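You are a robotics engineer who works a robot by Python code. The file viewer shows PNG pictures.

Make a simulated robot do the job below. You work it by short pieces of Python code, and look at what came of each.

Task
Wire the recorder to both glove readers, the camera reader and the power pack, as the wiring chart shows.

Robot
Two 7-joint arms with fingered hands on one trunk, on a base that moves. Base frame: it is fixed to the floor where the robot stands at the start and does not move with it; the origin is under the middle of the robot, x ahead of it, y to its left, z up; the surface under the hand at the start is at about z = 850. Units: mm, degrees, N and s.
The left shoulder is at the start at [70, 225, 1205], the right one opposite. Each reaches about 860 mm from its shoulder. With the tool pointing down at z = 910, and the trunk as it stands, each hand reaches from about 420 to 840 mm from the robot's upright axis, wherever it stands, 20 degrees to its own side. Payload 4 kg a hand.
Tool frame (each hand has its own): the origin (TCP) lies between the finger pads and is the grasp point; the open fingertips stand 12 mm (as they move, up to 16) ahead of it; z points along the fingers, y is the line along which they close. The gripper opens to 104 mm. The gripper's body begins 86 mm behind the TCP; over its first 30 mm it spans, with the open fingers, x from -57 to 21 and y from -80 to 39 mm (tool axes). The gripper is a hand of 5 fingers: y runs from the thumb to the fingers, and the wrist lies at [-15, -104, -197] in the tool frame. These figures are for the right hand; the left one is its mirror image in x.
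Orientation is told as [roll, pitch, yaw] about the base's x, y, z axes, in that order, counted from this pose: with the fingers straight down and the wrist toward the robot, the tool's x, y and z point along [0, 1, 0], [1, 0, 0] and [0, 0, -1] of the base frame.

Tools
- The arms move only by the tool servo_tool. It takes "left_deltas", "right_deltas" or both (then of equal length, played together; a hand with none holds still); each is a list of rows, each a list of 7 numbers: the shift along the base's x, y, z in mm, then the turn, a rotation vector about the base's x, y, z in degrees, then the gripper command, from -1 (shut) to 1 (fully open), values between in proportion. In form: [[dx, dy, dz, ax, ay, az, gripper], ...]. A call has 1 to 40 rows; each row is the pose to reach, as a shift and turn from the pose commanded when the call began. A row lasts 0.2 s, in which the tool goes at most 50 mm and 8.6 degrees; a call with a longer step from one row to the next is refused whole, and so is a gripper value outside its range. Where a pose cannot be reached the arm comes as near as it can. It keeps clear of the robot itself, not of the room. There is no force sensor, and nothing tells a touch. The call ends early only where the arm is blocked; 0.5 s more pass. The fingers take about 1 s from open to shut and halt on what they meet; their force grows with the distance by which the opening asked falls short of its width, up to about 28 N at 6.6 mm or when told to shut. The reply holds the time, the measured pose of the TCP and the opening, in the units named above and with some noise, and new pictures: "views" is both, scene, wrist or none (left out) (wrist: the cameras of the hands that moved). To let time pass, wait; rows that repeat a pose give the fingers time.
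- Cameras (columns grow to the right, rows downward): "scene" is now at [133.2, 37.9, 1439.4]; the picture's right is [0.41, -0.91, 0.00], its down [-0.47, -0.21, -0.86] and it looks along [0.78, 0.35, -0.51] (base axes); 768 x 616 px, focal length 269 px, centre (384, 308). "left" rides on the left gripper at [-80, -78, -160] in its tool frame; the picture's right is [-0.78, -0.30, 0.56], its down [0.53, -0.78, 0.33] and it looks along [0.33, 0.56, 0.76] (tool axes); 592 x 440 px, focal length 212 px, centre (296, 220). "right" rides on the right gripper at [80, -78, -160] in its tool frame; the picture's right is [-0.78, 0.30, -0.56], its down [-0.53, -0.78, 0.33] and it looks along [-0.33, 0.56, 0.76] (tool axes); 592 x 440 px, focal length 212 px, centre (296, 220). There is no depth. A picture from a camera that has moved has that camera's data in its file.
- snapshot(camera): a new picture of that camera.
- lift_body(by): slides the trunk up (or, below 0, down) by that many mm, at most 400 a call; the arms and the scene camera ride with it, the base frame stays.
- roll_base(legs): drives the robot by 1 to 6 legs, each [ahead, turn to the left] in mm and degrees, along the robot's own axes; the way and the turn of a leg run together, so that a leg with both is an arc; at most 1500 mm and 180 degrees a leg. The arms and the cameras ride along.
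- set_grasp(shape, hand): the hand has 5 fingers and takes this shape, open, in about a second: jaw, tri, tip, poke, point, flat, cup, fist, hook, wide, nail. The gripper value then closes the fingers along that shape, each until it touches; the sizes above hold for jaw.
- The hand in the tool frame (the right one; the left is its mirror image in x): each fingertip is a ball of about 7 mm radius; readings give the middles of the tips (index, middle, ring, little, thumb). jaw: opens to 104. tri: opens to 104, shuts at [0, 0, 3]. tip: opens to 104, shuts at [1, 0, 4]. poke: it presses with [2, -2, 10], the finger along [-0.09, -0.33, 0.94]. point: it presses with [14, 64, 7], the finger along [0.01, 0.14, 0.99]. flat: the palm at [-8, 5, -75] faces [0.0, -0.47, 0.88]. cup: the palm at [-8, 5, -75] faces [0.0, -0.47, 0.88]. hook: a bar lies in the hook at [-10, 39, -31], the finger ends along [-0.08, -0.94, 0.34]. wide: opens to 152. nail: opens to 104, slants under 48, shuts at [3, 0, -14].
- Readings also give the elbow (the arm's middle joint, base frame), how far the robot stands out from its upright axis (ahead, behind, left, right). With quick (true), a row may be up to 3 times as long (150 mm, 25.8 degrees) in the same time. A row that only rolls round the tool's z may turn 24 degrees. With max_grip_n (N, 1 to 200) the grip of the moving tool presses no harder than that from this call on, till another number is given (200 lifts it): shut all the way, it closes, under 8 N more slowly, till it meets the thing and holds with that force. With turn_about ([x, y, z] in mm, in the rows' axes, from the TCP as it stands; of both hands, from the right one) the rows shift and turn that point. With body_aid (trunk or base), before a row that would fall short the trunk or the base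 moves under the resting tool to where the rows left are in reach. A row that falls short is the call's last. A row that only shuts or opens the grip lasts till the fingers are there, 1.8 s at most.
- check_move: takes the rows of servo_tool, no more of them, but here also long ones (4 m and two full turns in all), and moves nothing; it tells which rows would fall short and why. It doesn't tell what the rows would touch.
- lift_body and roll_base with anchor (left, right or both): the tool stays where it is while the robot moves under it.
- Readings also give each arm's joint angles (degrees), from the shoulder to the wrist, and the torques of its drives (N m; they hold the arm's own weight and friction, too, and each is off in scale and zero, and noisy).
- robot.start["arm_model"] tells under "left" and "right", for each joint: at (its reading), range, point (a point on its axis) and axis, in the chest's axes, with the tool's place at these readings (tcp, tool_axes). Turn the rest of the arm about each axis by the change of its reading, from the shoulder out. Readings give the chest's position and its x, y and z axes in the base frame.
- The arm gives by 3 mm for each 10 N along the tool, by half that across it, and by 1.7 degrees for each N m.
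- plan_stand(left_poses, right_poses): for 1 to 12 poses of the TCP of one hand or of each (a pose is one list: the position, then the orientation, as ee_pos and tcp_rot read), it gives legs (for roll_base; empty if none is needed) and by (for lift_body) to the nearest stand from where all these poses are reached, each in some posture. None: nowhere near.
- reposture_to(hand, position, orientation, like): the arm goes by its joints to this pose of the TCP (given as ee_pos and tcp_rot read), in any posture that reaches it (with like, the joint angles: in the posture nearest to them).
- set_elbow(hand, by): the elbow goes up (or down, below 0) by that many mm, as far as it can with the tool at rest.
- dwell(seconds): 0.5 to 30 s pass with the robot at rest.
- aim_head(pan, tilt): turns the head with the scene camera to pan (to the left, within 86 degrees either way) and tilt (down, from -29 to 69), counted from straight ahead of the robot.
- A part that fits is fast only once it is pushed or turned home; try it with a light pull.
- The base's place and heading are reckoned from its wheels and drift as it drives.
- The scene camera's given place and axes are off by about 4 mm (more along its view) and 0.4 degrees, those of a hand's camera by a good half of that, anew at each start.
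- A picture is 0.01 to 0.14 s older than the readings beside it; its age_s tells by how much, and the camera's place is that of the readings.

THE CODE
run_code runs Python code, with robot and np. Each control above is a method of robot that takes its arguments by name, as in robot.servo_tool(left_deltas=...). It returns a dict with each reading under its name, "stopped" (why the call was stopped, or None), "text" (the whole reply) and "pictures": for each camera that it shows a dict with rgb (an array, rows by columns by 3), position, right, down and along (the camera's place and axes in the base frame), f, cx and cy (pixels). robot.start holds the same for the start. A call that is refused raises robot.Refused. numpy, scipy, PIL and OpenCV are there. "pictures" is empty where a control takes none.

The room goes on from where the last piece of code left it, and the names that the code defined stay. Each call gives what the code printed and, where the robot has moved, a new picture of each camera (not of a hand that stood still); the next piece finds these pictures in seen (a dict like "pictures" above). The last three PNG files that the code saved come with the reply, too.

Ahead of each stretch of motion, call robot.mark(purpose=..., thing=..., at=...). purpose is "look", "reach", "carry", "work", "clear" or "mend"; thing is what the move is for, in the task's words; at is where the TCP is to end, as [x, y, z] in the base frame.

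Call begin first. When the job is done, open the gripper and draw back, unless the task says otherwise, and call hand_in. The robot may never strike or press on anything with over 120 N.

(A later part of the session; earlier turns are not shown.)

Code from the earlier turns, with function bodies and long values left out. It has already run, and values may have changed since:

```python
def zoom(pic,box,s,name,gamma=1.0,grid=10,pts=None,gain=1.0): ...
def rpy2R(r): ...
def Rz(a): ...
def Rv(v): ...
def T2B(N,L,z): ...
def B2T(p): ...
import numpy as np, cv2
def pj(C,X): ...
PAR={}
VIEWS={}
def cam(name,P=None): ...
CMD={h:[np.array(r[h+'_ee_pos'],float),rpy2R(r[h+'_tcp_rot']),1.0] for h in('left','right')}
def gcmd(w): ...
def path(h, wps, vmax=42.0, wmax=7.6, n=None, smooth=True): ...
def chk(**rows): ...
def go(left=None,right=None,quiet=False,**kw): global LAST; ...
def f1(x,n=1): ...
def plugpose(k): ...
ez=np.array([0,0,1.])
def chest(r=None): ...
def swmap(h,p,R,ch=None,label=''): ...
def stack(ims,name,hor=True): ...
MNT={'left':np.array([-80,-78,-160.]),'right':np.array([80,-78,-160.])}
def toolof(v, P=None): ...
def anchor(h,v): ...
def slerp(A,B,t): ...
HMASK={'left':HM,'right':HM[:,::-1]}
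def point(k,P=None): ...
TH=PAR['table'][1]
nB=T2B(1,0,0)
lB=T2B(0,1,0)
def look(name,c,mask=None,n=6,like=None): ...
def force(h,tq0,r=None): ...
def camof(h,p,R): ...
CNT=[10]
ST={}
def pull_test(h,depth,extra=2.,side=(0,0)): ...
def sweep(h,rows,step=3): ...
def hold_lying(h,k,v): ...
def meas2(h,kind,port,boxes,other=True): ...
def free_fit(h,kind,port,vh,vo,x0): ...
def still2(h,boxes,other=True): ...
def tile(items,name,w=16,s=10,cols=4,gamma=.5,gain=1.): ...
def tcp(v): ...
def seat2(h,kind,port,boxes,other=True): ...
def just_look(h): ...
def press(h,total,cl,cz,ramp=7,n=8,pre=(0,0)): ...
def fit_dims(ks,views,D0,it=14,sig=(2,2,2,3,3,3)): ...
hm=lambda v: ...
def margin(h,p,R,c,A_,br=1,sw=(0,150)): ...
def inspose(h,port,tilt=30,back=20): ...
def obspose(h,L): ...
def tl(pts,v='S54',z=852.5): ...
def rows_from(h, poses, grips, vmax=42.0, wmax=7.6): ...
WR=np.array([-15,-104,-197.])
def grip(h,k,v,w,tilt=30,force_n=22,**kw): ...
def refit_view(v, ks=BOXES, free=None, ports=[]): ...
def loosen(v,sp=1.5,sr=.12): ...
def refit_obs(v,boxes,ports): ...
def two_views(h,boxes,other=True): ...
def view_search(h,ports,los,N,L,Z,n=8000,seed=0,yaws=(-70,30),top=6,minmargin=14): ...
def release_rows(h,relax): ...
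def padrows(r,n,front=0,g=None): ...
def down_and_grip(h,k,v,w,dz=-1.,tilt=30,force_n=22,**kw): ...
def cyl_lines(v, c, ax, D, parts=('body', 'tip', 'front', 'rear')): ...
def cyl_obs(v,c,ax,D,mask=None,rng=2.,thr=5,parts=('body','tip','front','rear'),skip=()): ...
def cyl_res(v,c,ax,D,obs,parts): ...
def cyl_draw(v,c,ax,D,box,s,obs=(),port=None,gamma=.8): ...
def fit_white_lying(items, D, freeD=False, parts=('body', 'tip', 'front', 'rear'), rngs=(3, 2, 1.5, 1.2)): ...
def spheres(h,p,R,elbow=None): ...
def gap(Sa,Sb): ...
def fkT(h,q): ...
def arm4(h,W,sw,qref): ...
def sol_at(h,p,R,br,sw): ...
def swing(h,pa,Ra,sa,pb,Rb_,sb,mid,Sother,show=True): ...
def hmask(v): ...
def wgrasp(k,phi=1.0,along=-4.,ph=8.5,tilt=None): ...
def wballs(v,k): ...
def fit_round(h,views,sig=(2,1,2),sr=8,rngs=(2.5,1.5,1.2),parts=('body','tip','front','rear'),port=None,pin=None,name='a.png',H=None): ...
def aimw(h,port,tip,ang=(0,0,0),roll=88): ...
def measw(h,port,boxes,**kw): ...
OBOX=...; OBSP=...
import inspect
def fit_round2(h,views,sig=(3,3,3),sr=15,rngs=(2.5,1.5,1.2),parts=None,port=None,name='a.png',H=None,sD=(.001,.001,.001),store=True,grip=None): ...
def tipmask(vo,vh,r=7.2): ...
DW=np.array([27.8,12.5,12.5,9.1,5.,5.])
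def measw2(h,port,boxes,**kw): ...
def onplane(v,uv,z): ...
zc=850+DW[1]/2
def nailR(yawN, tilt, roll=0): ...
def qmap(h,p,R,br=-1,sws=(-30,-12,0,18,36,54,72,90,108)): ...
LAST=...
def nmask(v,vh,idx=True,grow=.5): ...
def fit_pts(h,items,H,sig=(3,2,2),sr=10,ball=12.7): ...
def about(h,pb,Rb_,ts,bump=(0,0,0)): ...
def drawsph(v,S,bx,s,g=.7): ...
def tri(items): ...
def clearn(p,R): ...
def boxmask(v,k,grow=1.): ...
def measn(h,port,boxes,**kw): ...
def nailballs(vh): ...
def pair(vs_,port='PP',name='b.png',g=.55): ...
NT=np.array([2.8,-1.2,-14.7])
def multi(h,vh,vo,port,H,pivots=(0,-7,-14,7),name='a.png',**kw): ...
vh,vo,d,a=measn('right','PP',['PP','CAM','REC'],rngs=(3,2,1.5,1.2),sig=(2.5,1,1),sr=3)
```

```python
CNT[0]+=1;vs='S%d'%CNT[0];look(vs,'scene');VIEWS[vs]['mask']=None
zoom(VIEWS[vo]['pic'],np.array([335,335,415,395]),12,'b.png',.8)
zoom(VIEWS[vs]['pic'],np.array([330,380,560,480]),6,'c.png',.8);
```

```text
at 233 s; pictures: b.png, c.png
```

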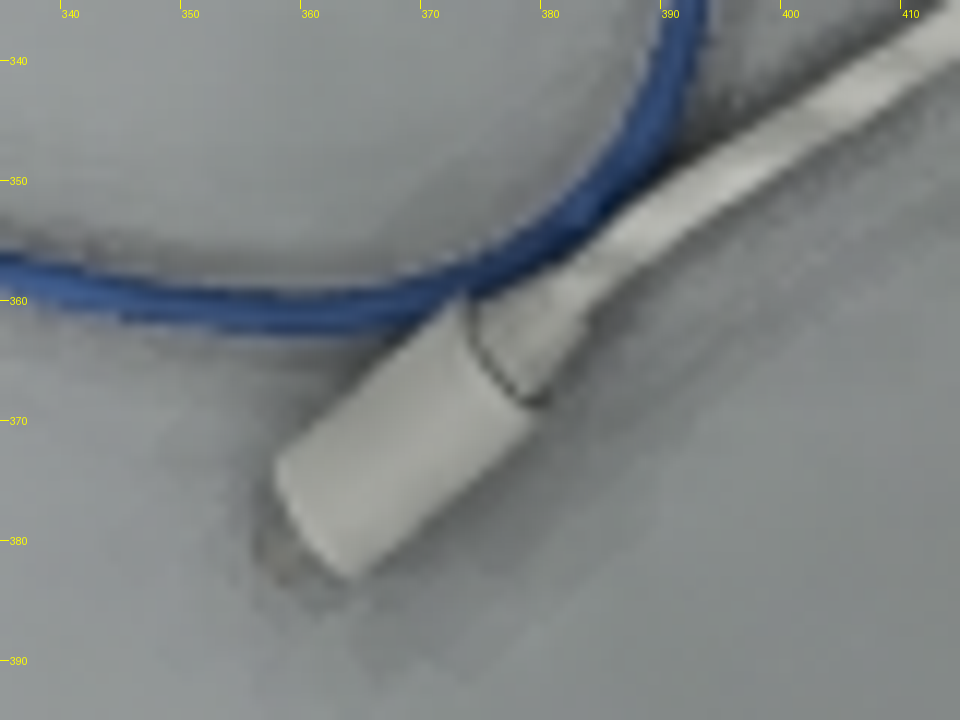

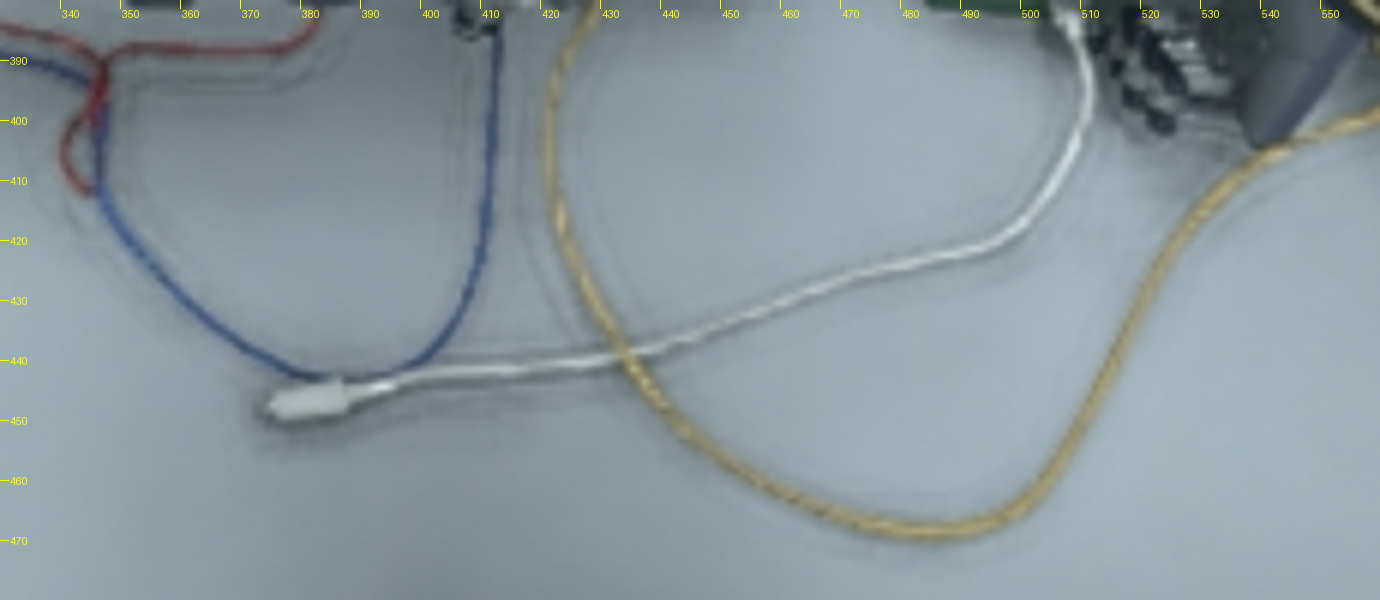

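```python
a_=onplane(vo,np.array([362,377.5]),zc);b_=onplane(vo,np.array([376.8,364]),zc);print(f1(B2T(a_)),f1(B2T(b_)),np.linalg.norm(a_-b_))
m_=(a_+b_)/2;PAR['p_w1'][:]=[m_[0],m_[1],np.degrees(np.arctan2(*(a_-b_)[[1,0]]))]
D_=DW.copy();D_[1:3]=12
fit_white_lying({'w1':[(vo,None),(vs,None)]},D_,parts=('body','front','rear'),rngs=(2,1.5,1.2))
c,y=plugpose('w1');print('yaw rel N',y-TH)
for u in [(340,358.5),(350,360.3),(360,361),(368,360.3),(375,358),(382,354.5),(388,349),(391.5,341)]:
    X=onplane(vo,np.array(u),852);print(f1((X-np.r_[c[:2],852])@Rz(y)),end=' ')
print();print('crossing',f1(B2T(onplane(vs,np.array([434,439.5]),855))),f1(B2T(onplane(vs,np.array([495,420.5]),853))),f1(B2T(onplane(vs,np.array([485,468]),853))))
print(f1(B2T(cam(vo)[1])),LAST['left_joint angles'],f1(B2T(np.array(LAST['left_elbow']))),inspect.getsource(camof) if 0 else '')
```

```text
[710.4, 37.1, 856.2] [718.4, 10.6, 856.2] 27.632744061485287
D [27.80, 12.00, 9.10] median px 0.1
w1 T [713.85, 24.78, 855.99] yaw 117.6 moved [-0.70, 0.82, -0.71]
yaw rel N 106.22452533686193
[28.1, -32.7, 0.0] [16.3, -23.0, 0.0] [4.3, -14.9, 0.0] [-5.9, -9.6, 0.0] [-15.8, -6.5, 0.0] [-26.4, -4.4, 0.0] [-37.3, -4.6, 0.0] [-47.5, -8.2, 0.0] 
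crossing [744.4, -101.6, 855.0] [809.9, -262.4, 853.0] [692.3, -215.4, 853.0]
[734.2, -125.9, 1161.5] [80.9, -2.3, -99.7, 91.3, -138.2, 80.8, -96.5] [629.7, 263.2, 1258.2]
at 233 s; pictures: a.png
```

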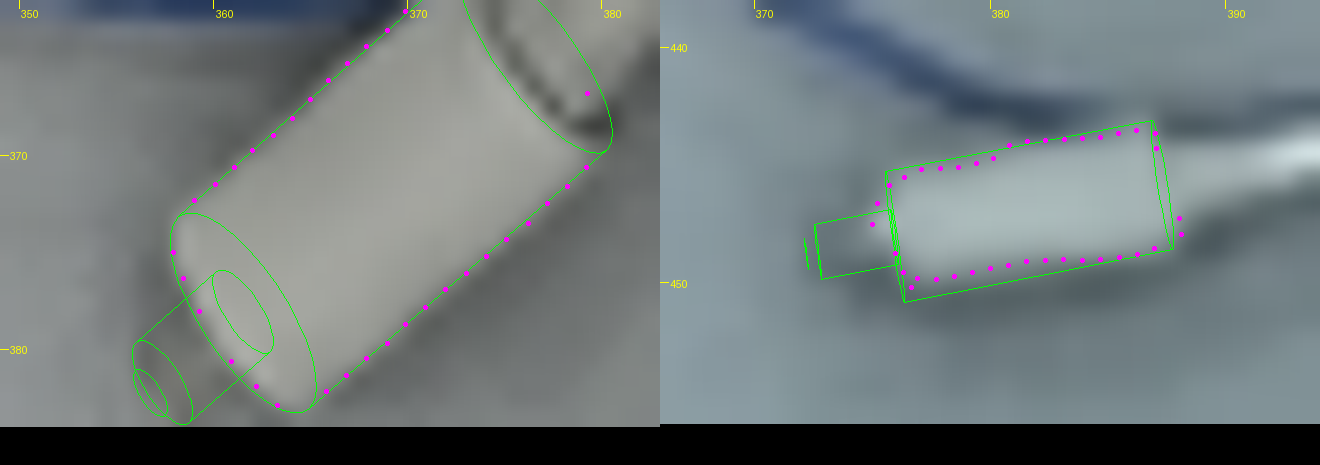

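```python
ch,A=chest()
c,y=plugpose('w1');Rg=nailR(y-TH,14,-2);pin=np.r_[c[:2],858.3]+Rz(y)[:,0]*-6.5;pg=pin-Rg@NT
Hn=(np.array([8.,-.4,-10.5]),nailR(0,13).T@np.c_[nB,lB,ez])
def plug_pose(Tc,yaw,roll,pitch=0,H=Hn):
    Rw=Rz(TH+yaw)@Rv([0,-pitch,0])@Rv([roll,0,0]);R=Rw@H[1].T;return T2B(*Tc)-R@H[0],R
CAR=[((700,22,880),104,0,3),((722,8,912),88,8,10),((775,-22,930),58,25,12),((835,-80,930),25,45,8),((875,-130,912),5,58,3),((897,-141,892),0,62,0)]
SR=[]
for Tc,yw,rl,pt in CAR:
    p_,R_=plug_pose(Tc,yw,rl,pt);print(Tc,'wrist',f1(B2T(p_+R_@WR),0),'cam',f1(B2T(p_+R_@MNT['right']),0));qmap('right',p_,R_,sws=(0,18,36,54,72,90));SR+=spheres('right',p_,R_)
SR+=spheres('right',pg,Rg);qmap('right',pg,Rg,sws=(0,18,36,54,72,90))
rg=np.random.default_rng(1);out=[];pl,Rl=CMD['left'][:2];X=point('pow')-15*nB;hm_=cv2.dilate(HMASK['left'].astype(np.uint8),np.ones((41,41)))>0
for i in range(20000):
    p_=T2B(rg.uniform(760,880),rg.uniform(60,260),rg.uniform(930,1040));e=[rg.uniform(-15,25),rg.uniform(-15,10),rg.uniform(-20,25)];R_=rpy2R(e);C=camof('left',p_,R_)
    dv=B2T(C[1]-X);el=np.degrees(np.arctan2(dv[1],dv[2]))
    if not(41<el<52 and -200<dv[0]<-110): continue
    uv,z=pj(C,np.array([X,X+ez*.7-lB*.7]));u,v_=uv[0]
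    if not(60<u<548 and 45<v_<390) or hm_[int(v_),int(u)]: continue
    S_=spheres('left',p_,R_)
    if min(B2T(a)[2]-r for a,r in S_)<925 or max(B2T(a)[0]+r for a,r in S_[:4])>905: continue
    g_=gap(S_,SR)
    if g_<30: continue
    out.append((np.linalg.norm(uv[1]-uv[0]),p_,e,uv[0],g_,el))
out.sort(key=lambda o:-o[0]);print(len(out))
for o in out[:8]:
    print(round(o[0],2),f1(B2T(o[1]),0),f1(o[2],0),f1(o[3],0),round(o[4]),round(o[5]),end=' ');swmap('left',o[1],rpy2R(o[2]))
```

```text
(700, 22, 880) wrist [617, -74, 1053] cam [618, 30, 1044]
  0:[-4, -66, 31] m24 | 18:[-3, -66, 48] m24 | 36:[-1, -67, 66] m24 | 54:[0, -67, 83] m24 | 72:[2, -67, 101] m24 | 90:[3, -66, 118] m24
(722, 8, 912) wrist [641, -85, 1087] cam [668, 16, 1087]
  0:[-1, -77, 44] m20 | 18:[2, -76, 60] m20 | 36:[6, -75, 77] m20 | 54:[9, -73, 94] m20 | 72:[12, -70, 111] m20 | 90:[13, -67, 128] m20
(775, -22, 930) wrist [703, -101, 1116] cam [773, -22, 1113]
  0:[1, -93, 65] m22 | 18:[10, -91, 81] m24 | 36:[19, -87, 96] m25 | 54:[26, -81, 111] m25 | 72:[31, -74, 126] m25 | 90:[34, -65, 140] m25
(835, -80, 930) wrist [774, -165, 1117] cam [872, -129, 1103]
  0:[12, -102, 87] m13 | 18:[24, -97, 102] m18 | 36:[34, -89, 115] m26 | 54:[43, -80, 127] m34 | 72:[50, -69, 138] m34 | 90:[55, -57, 148] m24
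(875, -130, 912) wrist [810, -231, 1090] cam [912, -223, 1065]
  0:[22, -99, 99] m16 | 18:[34, -92, 112] m23 | 36:[44, -83, 123] m32 | 54:[54, -73, 132] m40 | 72:[61, -61, 141] m31 | 90:[68, -48, 148] m24
(897, -141, 892) wrist [833, -248, 1066] cam [934, -247, 1037]
  0:[25, -96, 102] m19 | 18:[37, -89, 113] m26 | 36:[48, -80, 123] m35 | 54:[58, -69, 131] m41 | 72:[67, -57, 138] m34 | 90:[76, -45, 144] m28
  0:[-4, -60, 27] m28 | 18:[-4, -61, 45] m30 | 36:[-3, -62, 63] m30 | 54:[-2, -62, 80] m30 | 72:[-1, -63, 98] m30 | 90:[0, -63, 115] m30
626
1.57 [833, 159, 970] [0, -0, 6] [536, 46] 55 43  | q6+ [[36, 138]] best 28@108 q[89, 25, -116, 99, -136, 49, -102] | q6- [[-12, 138]] best 45@66 q[55, 27, -71, 99, 33, -69, 48]
1.54 [774, 158, 962] [-11, 10, 22] [548, 73] 68 44  | q6+ [[30, 138]] best 34@102 q[85, 32, -111, 107, -130, 55, -90] | q6- [[-18, 138]] best 37@66 q[52, 32, -70, 107, 39, -76, 67]
1.52 [852, 167, 955] [0, -8, 2] [541, 47] 60 49  | q6+ [[36, 138]] best 15@96 q[77, 30, -104, 97, -149, 46, -110] | q6- [[-18, 138]] best 47@54 q[43, 26, -58, 97, 25, -61, 34]
1.48 [768, 174, 961] [-9, 7, 17] [537, 53] 68 46  | q6+ [[24, 132]] best 30@102 q[85, 36, -111, 109, -134, 52, -94] | q6- [[-18, 132]] best 35@54 q[40, 31, -55, 109, 34, -79, 52]
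1.47 [845, 155, 952] [-1, -11, 5] [541, 66] 41 48  | q6+ [[60, 114]] best 6@90 q[70, 31, -99, 100, -158, 50, -105] | q6- [[-18, 132]] best 44@42 q[33, 21, -49, 100, 16, -63, 32]
1.45 [838, 152, 975] [-3, 9, 6] [513, 57] 60 41  | q6+ [[24, 138]] best 45@96 q[82, 25, -102, 91, -119, 55, -124] | q6- [[-12, 138]] best 49@84 q[73, 26, -89, 91, 55, -62, 51]
1.44 [804, 173, 976] [-4, 3, 10] [531, 55] 69 44  | q6+ [[30, 138]] best 30@108 q[91, 31, -117, 105, -133, 48, -99] | q6- [[-18, 138]] best 39@60 q[48, 30, -62, 105, 35, -74, 48]
1.42 [820, 174, 961] [-7, -2, 10] [542, 73] 71 47  | q6+ [[30, 132]] best 22@102 q[83, 33, -111, 102, -142, 45, -99] | q6- [[-18, 132]] best 42@42 q[33, 23, -45, 102, 26, -72, 34]
at 233 s; pictures: none, as the robot has not moved
```

```python
pL,RL=T2B(804,173,976),rpy2R([-4,3,10])
g=gcmd(19);pc,Rc,_=CMD['right'];d0=T2B(2.8,0,.6);zt=Rc[:,2]
rel=np.array([np.r_[d0,0,0,0,-1],np.r_[d0,0,0,0,g],np.r_[d0-6*zt,0,0,0,g],np.r_[d0-16*zt-2*nB,0,0,0,g]])
ph=pg+T2B(0,0,16)
keep=[pc.copy(),Rc.copy(),CMD['right'][2]];CMD['right']=[pc+rel[-1,:3],Rc,g];p1=CMD['right'][0]
wps=[(p1+T2B(-14,-6,26),slerp(Rc,Rg,.05),g),(T2B(855,-280,948),slerp(Rc,Rg,.25),g),(T2B(785,-140,945),slerp(Rc,Rg,.6),g),(T2B(728,-8,895),slerp(Rc,Rg,.92),g),(ph,Rg,g)]
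more=path('right',wps,vmax=42,wmax=7.8);CMD['right']=keep;more[:,:3]+=rel[-1,:3];rowsR=np.vstack([rel,more])
rowsL=path('left',[(pL,RL,None)],vmax=26);rowsL=padrows(rowsL,len(rowsR),front=3);print(len(rowsR),len(rowsL))
pl,Rl=CMD['left'][:2]
print([round(gap(spheres('right',pc+a[:3],Rv(a[3:6])@Rc),spheres('left',pl+b[:3],Rv(b[3:6])@Rl))) for a,b in zip(rowsR,rowsL)])
sweep('right',rowsR,2);r=chk(right=rowsR,left=rowsL)
```

```text
21 21
[245, 245, 248, 261, 278, 298, 309, 311, 315, 317, 305, 279, 243, 201, 164, 130, 104, 90, 93, 108, 117]
[908, -297, 886] wrist [850, -413, 1068] cam [951, -408, 1041] low 13
[907, -303, 889] wrist [848, -418, 1071] cam [950, -413, 1044] low 16
[898, -314, 904] wrist [839, -429, 1087] cam [941, -422, 1062] low 32
[874, -307, 937] wrist [815, -418, 1122] cam [916, -394, 1107] low 67
[852, -276, 948] wrist [791, -381, 1135] cam [886, -337, 1130] low 82
[826, -229, 947] wrist [761, -329, 1136] cam [845, -266, 1138] low 85
[798, -169, 946] wrist [729, -265, 1135] cam [798, -185, 1140] low 86
[773, -113, 942] wrist [698, -205, 1131] cam [748, -113, 1135] low 83
[748, -56, 922] wrist [668, -147, 1110] cam [696, -46, 1110] low 66
[726, -3, 891] wrist [640, -93, 1076] cam [647, 11, 1069] low 37
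[717, 20, 859] wrist [628, -71, 1043] cam [626, 34, 1031] low 6
every row is in reach
left fingertips at the last pose, as now bent (base frame): [[769.0, 332.0, 972.0], [749.0, 341.0, 1023.0], [742.0, 357.0, 1032.0], [740.0, 369.0, 1037.0], [734.0, 326.0, 975.0]]
right fingertips at the last pose, as now bent (base frame): [[707.0, 169.0, 873.0], [706.0, 142.0, 914.0], [712.0, 126.0, 917.0], [717.0, 114.0, 919.0], [689.0, 159.0, 876.0]]
at 233 s; pictures: scene
```

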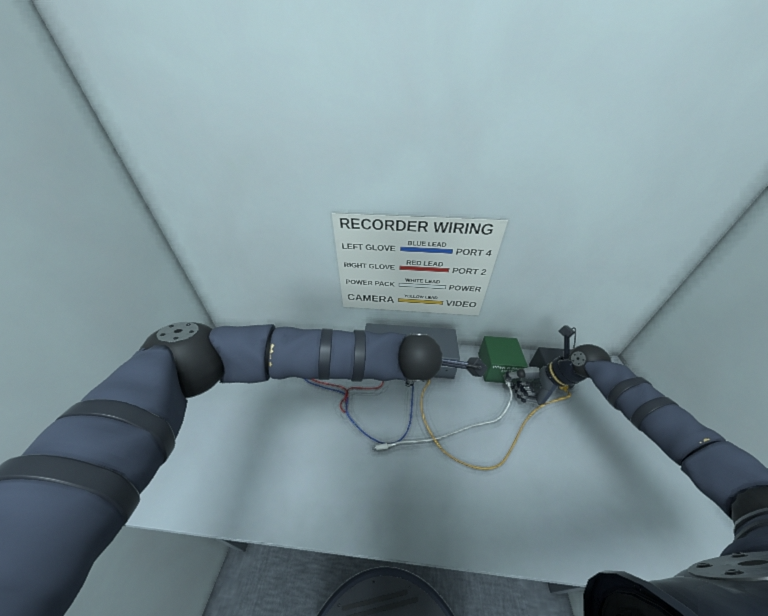

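```python
robot.mark(purpose='clear',thing='white lead: plug in the POWER PACK socket',at=(pc+rel[-1,:3]).tolist())
go(right=rel)
CNT[0]+=1;vo='L%d'%CNT[0];look(vo,'left');refit_obs(vo,OBOX,OBSP)
cc=point('PP')-nB*DW[0]/2;u=pj(cam(vo),np.array([cc]))[0][0].astype(int);bx=np.r_[u-[32,24],u+[32,24]]
stack([zoom(VIEWS[vo]['pic'],bx,10.5,None,.6),cyl_draw(vo,cc,nB,DW,bx,10.5,(),'PP',.6)],'a.png');
```

```text
right t 234.7 pos [946.9, -125.3, 891.9] T [903.4, -310.1, 891.9] rot [16.7, 60.2, -72.0] dev(T) [0.3, 1.0, -1.7] [-0.1, -0.0, 0.3] gap 19.2
   q [7.1, 58.0, -13.8, 79.4, 80.9, -64.6, 103.6] tq [8.7, 14.51, 6.3, 3.96, 0.53, 0.27, -0.08] tips [2.7, 17.3, -12.4] [2.6, -16.6, -14.9] chest z 1314.7
L108 pow [0.03, -0.03] [0.06, 0.06] [-67.6, 19.5]
n 96 median 0.16 >3: 3 step 0.036
v_L108 0.01 -0.06 0.07 -0.34 -1.00 1.10 +- 0.07 0.09 0.06 0.46 0.48 0.56
at 235 s; pictures: scene, right, a.png
```

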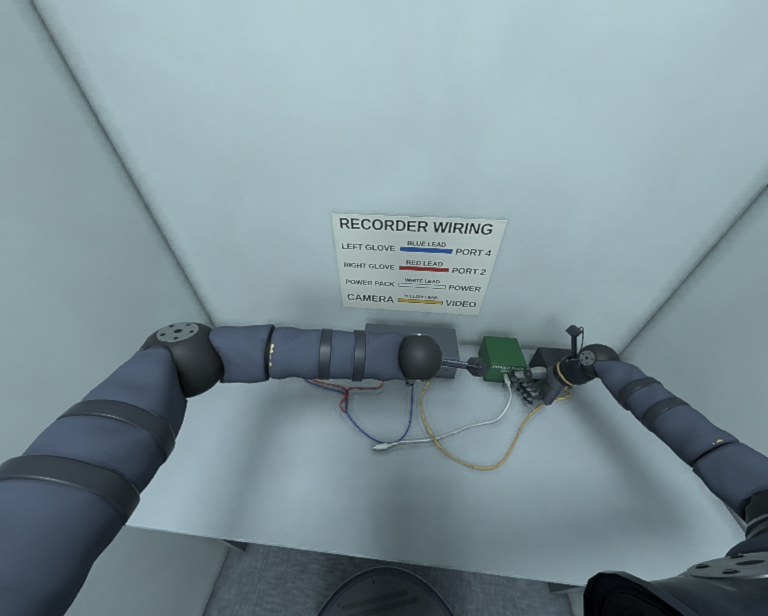

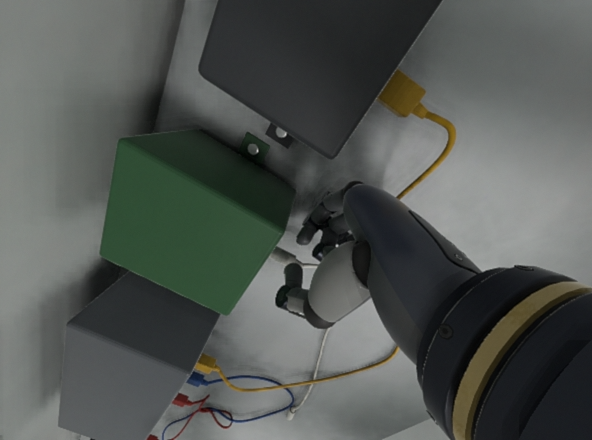

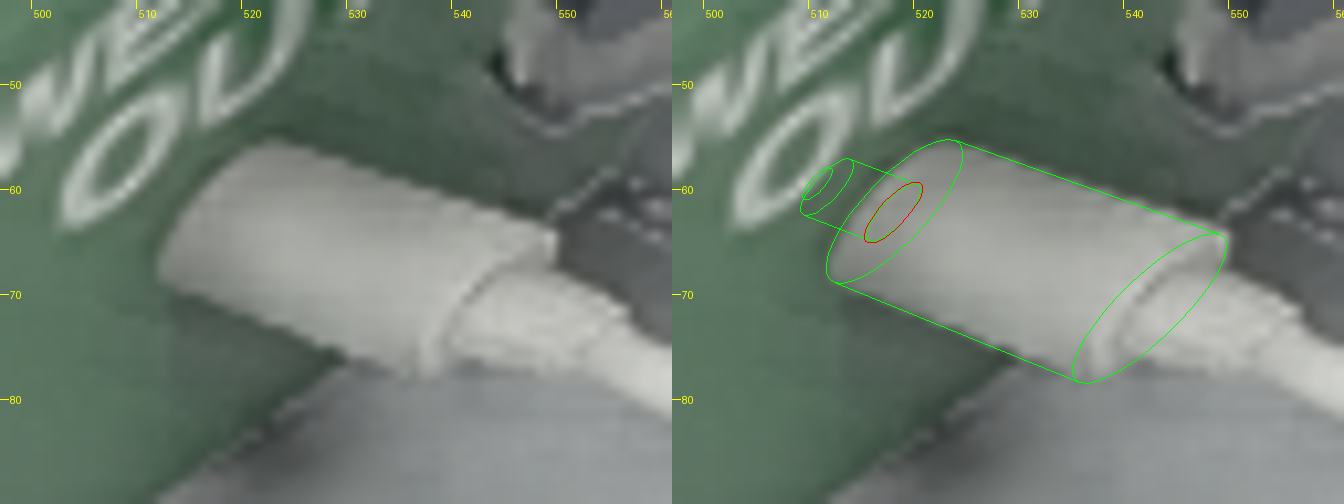

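```python
rowsR=path('right',wps,vmax=42,wmax=7.8);rowsL=padrows(path('left',[(pL,RL,None)],vmax=22),len(rowsR))
robot.mark(purpose='reach',thing='white lead: plug for the POWER socket',at=pg.tolist())
go(left=rowsL,right=rowsR)
v=just_look('right');loosen(v);refit_view(v,['REC','RG','PP'])
CNT[0]+=1;vo='L%d'%CNT[0];look(vo,'left');OBOX=['REC','PP'];OBSP=['p1','p3','pow'];refit_obs(vo,OBOX,OBSP)
p,R=toolof(v);print('TCP',f1(B2T(p)))
fit_white_lying({'w1':[(v,nmask(v,v))]},DW,parts=('body','front','rear','tip'),rngs=(3,2,1.5,1.2));wballs(v,'w1')
zoom(VIEWS[v]['pic'],np.array([250,205,350,305]),10,'b.png',.6);
```

```text
left t 238.5 pos [752.5, 330.6, 977.9] T [803.0, 175.3, 977.9] rot [-3.7, 3.0, 10.3] dev(T) [-1.0, 2.3, 1.9] [0.3, -0.0, 0.3] gap 23.1
   q [79.7, 34.1, -101.5, 104.9, -134.5, 56.9, -109.3] tq [19.71, 0.46, 7.38, 0.79, -0.48, -0.17, 0.06] tips [0.3, 18.3, 4.1] [0.5, -18.4, 2.9] chest z 1314.2
right t 238.5 pos [700.0, 164.4, 858.6] T [718.7, 22.7, 858.6] rot [13.8, -2.3, 27.9] dev(T) [1.6, 2.9, -0.8] [-0.1, -0.3, 0.3] gap 19.2
   q [12.9, 33.8, -57.1, 116.7, -1.3, -64.7, 70.7] tq [7.37, 2.46, 4.07, 6.92, -0.51, 0.69, 0.01] tips [2.7, 17.3, -12.4] [2.6, -16.6, -14.9] chest z 1314.2
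n 171 median 0.15 >3: 0 step 0.0
v_R109 -0.01 -0.00 -0.09 -0.42 -1.46 -0.32 +- 0.03 0.07 0.05 0.25 0.46 0.45
L110 p1 [0.06, -0.02] [0.06, 0.05] [-73.8, 26.7]
L110 p3 [-0.06, 0.05] [0.06, 0.05] [-69.6, 25.9]
L110 pow [0.22, -0.07] [0.08, 0.09] [-45.4, 8.0]
n 68 median 0.22 >3: 0 step 0.009
v_L110 0.04 -0.06 -0.01 0.59 0.10 0.97 +- 0.07 0.09 0.06 0.41 0.48 0.49
TCP [717.5, 21.7, 859.8]
D [27.80, 12.50, 9.10] median px 0.11
w1 T [713.75, 23.47, 856.24] yaw 115.7 moved [0.17, -1.30, -1.96]
balls along, across, above the axis [-2.32, -20.02, 16.92] [-4.24, 13.90, 18.05]
at 238 s; pictures: scene, right, left, a.png, b.png
```

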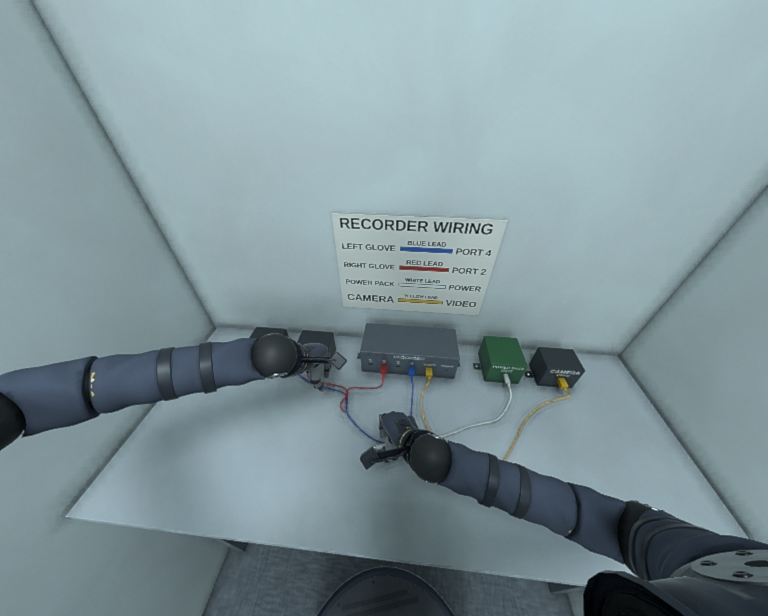

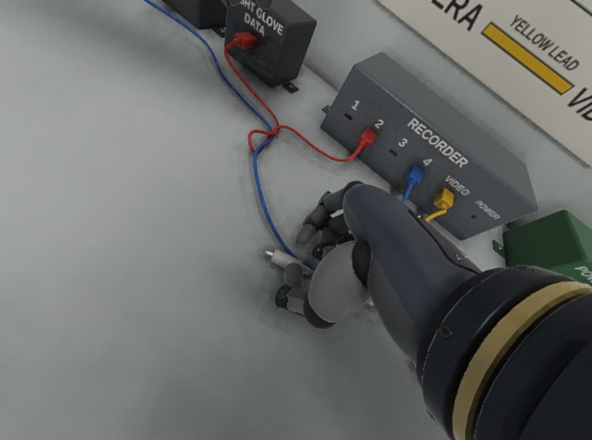

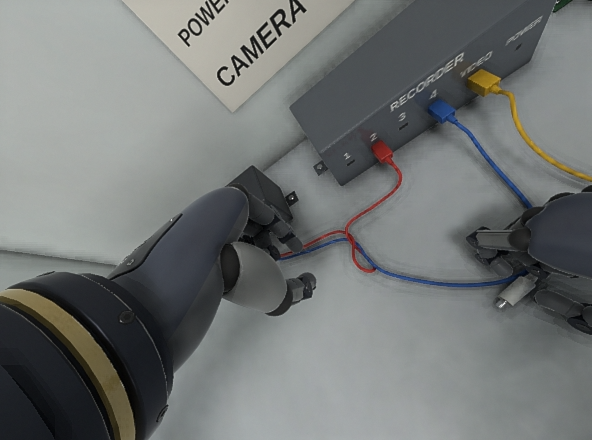

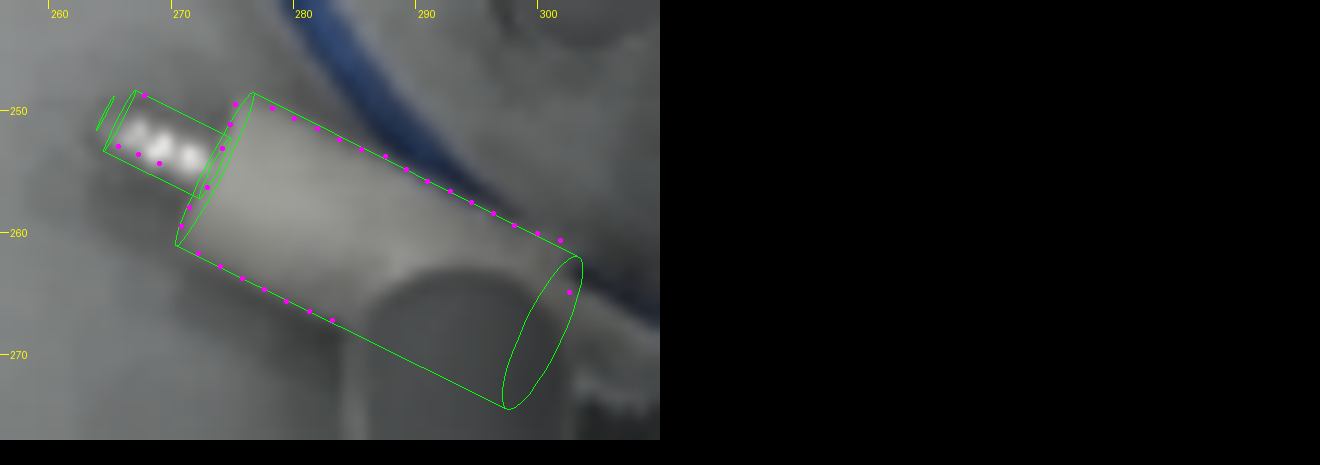

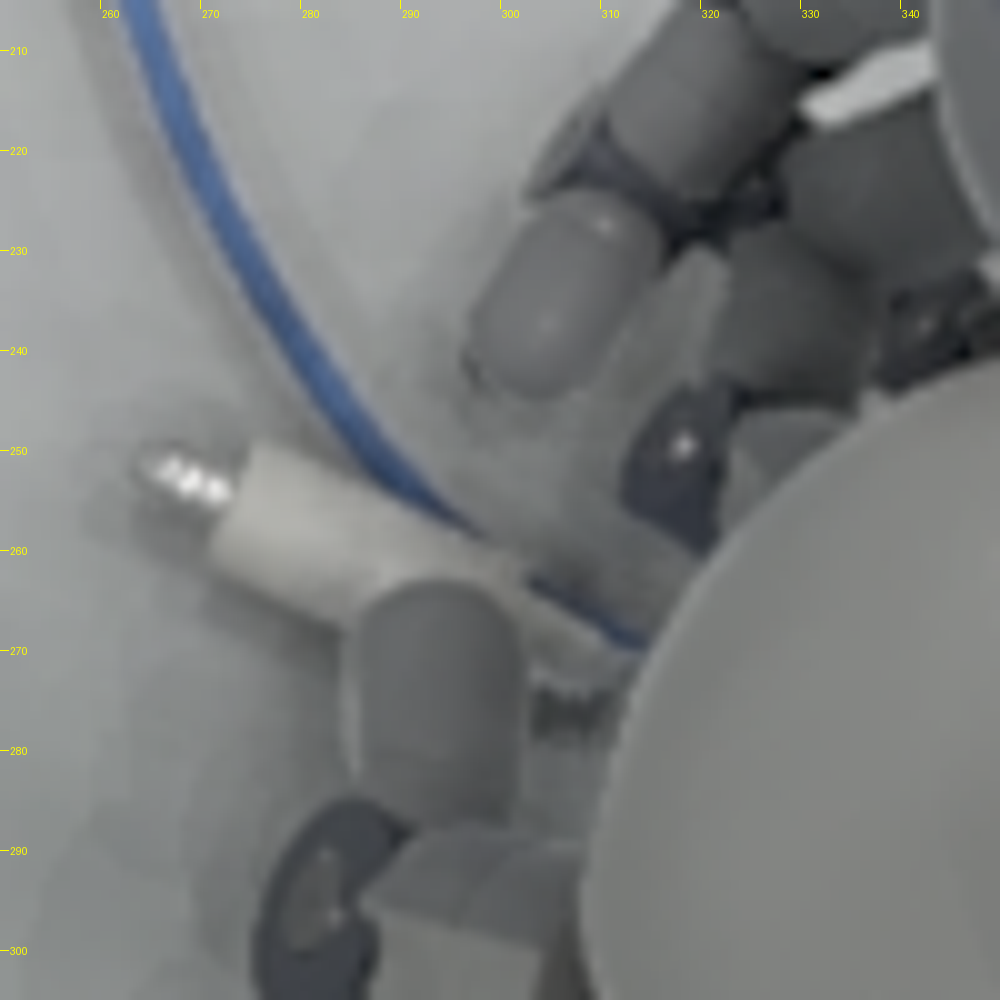

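```python
anchor('right',v);c,y=plugpose('w1');Q=Rz(y);g=CMD['right'][2]
rows=np.array([np.r_[Q@np.array(d_),0,0,0,g] for d_ in((-2,2,-4),(-3.2,4,-8),(-3.2,7,-9),(-3.2,13,-9),(-3.2,19,-9),(-3.2,24,-9),(-3.2,25.5,-9))])
robot.mark(purpose='work',thing='white lead: draw its plug clear of the blue lead',at=(CMD['right'][0]+rows[-1,:3]).tolist())
go(right=rows)
v=just_look('right');loosen(v);refit_view(v,['REC','RG','PP'])
CNT[0]+=1;vo='L%d'%CNT[0];look(vo,'left');refit_obs(vo,OBOX,OBSP)
p,R=toolof(v);print('TCP',f1(B2T(p)))
zoom(VIEWS[v]['pic'],np.array([250,205,350,305]),10,'b.png',.6);zoom(VIEWS[vo]['pic'],np.array([460,240,580,340]),8,'c.png',.6);
```

```text
anchor shift [0.43, 1.90, 0.43] [-0.25, -0.23, 0.10]
right t 240.1 pos [676.7, 149.0, 850.0] T [692.8, 12.2, 850.0] rot [13.9, -2.2, 27.8] dev(T) [-0.8, -0.1, -0.8] [0.2, 0.0, 0.1] gap 19.2
   q [8.7, 35.1, -57.4, 118.9, -5.3, -64.0, 72.4] tq [6.48, 3.43, 3.4, 7.61, -0.57, 0.55, -0.01] tips [2.7, 17.3, -12.4] [2.6, -16.6, -14.9] chest z 1314.2
n 176 median 0.19 >3: 0 step 0.0
v_R111 -0.05 0.01 -0.13 0.25 -0.73 0.11 +- 0.03 0.07 0.06 0.26 0.49 0.47
L112 p1 [0.01, 0.00] [0.06, 0.05] [-75.4, 28.2]
L112 p3 [0.00, 0.03] [0.07, 0.05] [-68.6, 25.8]
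L112 pow [0.12, 0.02] [0.09, 0.09] [-43.8, 6.9]
n 67 median 0.18 >3: 0 step 0.003
v_L112 0.01 -0.07 -0.02 0.64 0.29 0.86 +- 0.07 0.09 0.06 0.41 0.47 0.49
TCP [693.1, 11.7, 851.5]
at 240 s; pictures: scene, right, b.png, c.png
```

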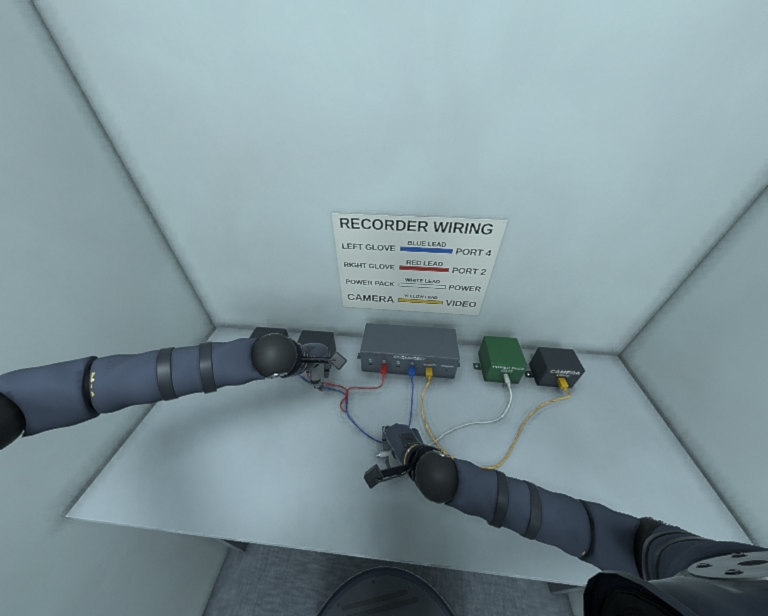

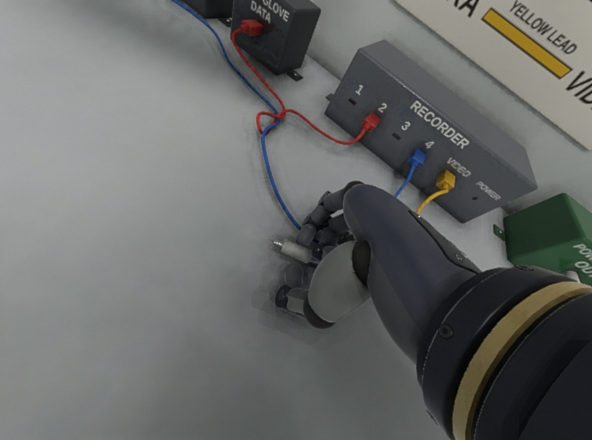

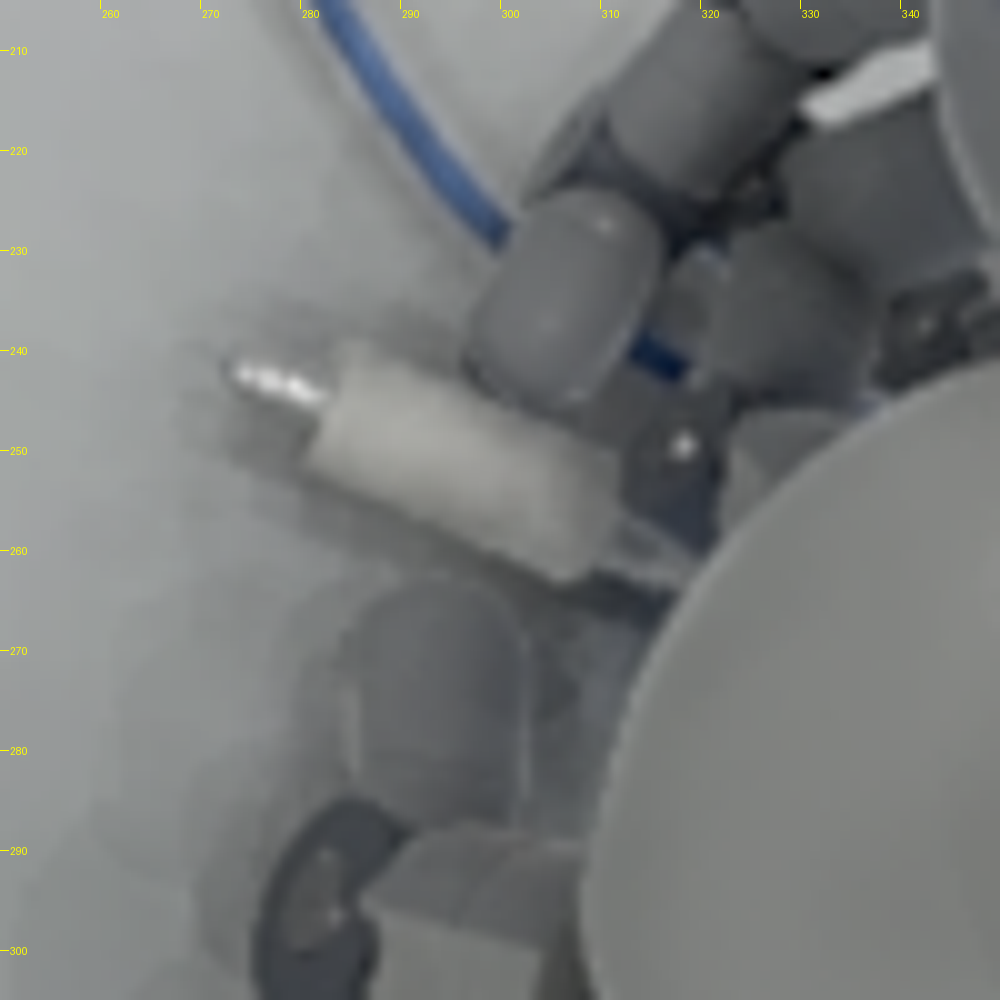

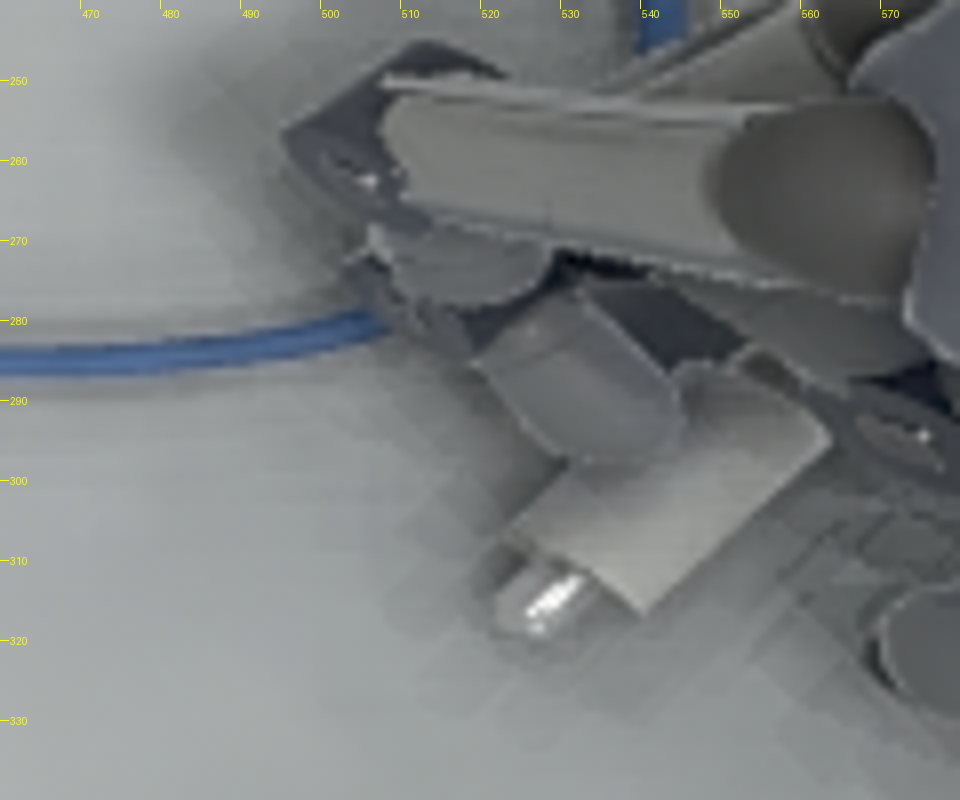

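```python
a_=onplane(v,np.array([282.2,245.5]),zc);b_=onplane(v,np.array([309.5,257]),zc);print(f1(B2T(a_)),f1(B2T(b_)),np.linalg.norm(a_-b_))
m_=(a_+b_)/2;PAR['p_w1'][:]=[m_[0],m_[1],np.degrees(np.arctan2(*(a_-b_)[[1,0]]))]
fit_white_lying({'w1':[(v,nmask(v,v)),(vo,nmask(vo,v))]},DW,parts=('body','front','rear'),rngs=(2,1.5,1.2));wballs(v,'w1')
c,y=plugpose('w1');print('hand yaw',np.degrees(np.arctan2(R[1,0],R[0,0])))
for u in [(289.5,215),(295,223),(299.5,228.5),(314.5,239.5),(318,241.5)]:
    X=onplane(v,np.array(u),852);print(f1((X-np.r_[c[:2],852])@Rz(y)),end=' ')
```

```text
[694.3, 26.2, 856.2] [703.2, 0.0, 856.2] 27.62969586145398
D [27.80, 12.50, 9.10] median px 0.16
w1 T [699.06, 13.62, 856.24] yaw 119.1 moved [0.19, 0.57, -1.05]
balls along, across, above the axis [-0.83, -10.55, 8.56] [-0.67, 23.42, 9.71]
hand yaw 118.16222063208284
[16.0, -36.8, 0.0] [8.0, -30.6, 0.0] [1.9, -26.9, 0.0] [-16.2, -22.4, 0.0] [-20.3, -21.9, 0.0]
at 240 s; pictures: a.png
```

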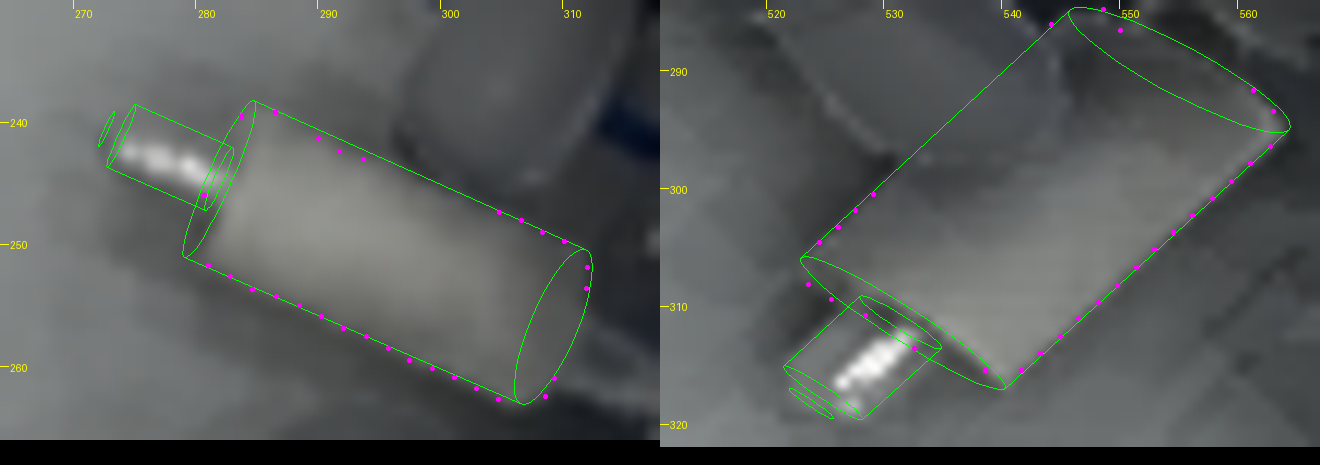

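```python
anchor('right',v);Q=Rz(y);g=gcmd(15.5);ST['tq0']=np.array(LAST['right_joint torques'])
rows=np.array([np.r_[Q@np.array(d_),0,0,0,g_] for d_,g_ in(((-2.5,-3.5,-.5),CMD['right'][2]),((-5.3,-5.8,-2.5),g),((-5.8,-5.8,-6),g),((-5.8,-5.8,-8.4),g),((-5.8,-5.8,-8.4),g),((-5.8,-5.8,-8.4),-1),((-5.8,-5.8,-7.2),-1),((-5.8,-5.8,-6.2),-1),((-5.8,-5.8,-6),-1))])
robot.mark(purpose='reach',thing='white lead: plug for the POWER socket',at=(CMD['right'][0]+rows[-1,:3]).tolist())
go(right=rows,max_grip_n=18);print(f1(force('right',ST['tq0'])[0]))
v=just_look('right');loosen(v);refit_view(v,['REC','RG','PP'])
CNT[0]+=1;vo='L%d'%CNT[0];look(vo,'left');refit_obs(vo,OBOX,OBSP)
p,R=toolof(v);print('TCP',f1(B2T(p)))
fit_white_lying({'w1':[(v,nmask(v,v)),(vo,nmask(vo,v))]},DW,parts=('body','front','rear'),rngs=(3,2,1.5,1.2));wballs(v,'w1')
stack([zoom(VIEWS[v]['pic'],np.array([262,215,332,290]),9.5,None,.6),zoom(VIEWS[vo]['pic'],np.array([500,255,570,330]),9.5,None,.6)],'b.png');
```

```text
anchor shift [-0.46, -0.67, 0.65] [0.15, 0.09, -0.10]
right t 242.8 pos [686.0, 148.1, 843.5] T [701.7, 9.5, 843.5] rot [13.9, -2.2, 27.9] dev(T) [1.3, 1.6, -2.0] [0.1, -0.1, 0.3] gap 7.1
   q [8.9, 35.4, -57.0, 117.2, -4.6, -62.2, 72.2] tq [7.14, 2.94, 3.52, 7.03, -0.47, 0.51, -0.04] tips [3.4, 9.0, -13.9] [1.9, -11.8, -15.6] chest z 1314.2
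[0.7, 0.8, -1.8]
n 154 median 0.19 >3: 0 step 0.0
v_R113 -0.10 0.07 -0.13 -1.10 -1.31 -0.74 +- 0.04 0.07 0.05 0.24 0.47 0.46
L114 p1 [0.06, -0.04] [0.06, 0.05] [-76.1, 27.4]
L114 p3 [-0.04, 0.02] [0.06, 0.05] [-71.8, 28.0]
L114 pow [0.15, 0.01] [0.08, 0.09] [-46.2, 8.1]
n 64 median 0.2 >3: 0 step 0.002
v_L114 0.02 -0.07 -0.01 0.60 0.17 0.95 +- 0.07 0.09 0.06 0.41 0.47 0.49
TCP [700.8, 8.9, 844.4]
D [27.80, 12.50, 9.10] median px 0.23
w1 T [697.90, 11.52, 856.24] yaw 123.2 moved [-0.73, -2.29, 4.07]
balls along, across, above the axis [-4.32, -10.19, 2.81] [-4.17, 10.73, 3.33]
at 243 s; pictures: scene, right, a.png, b.png
```

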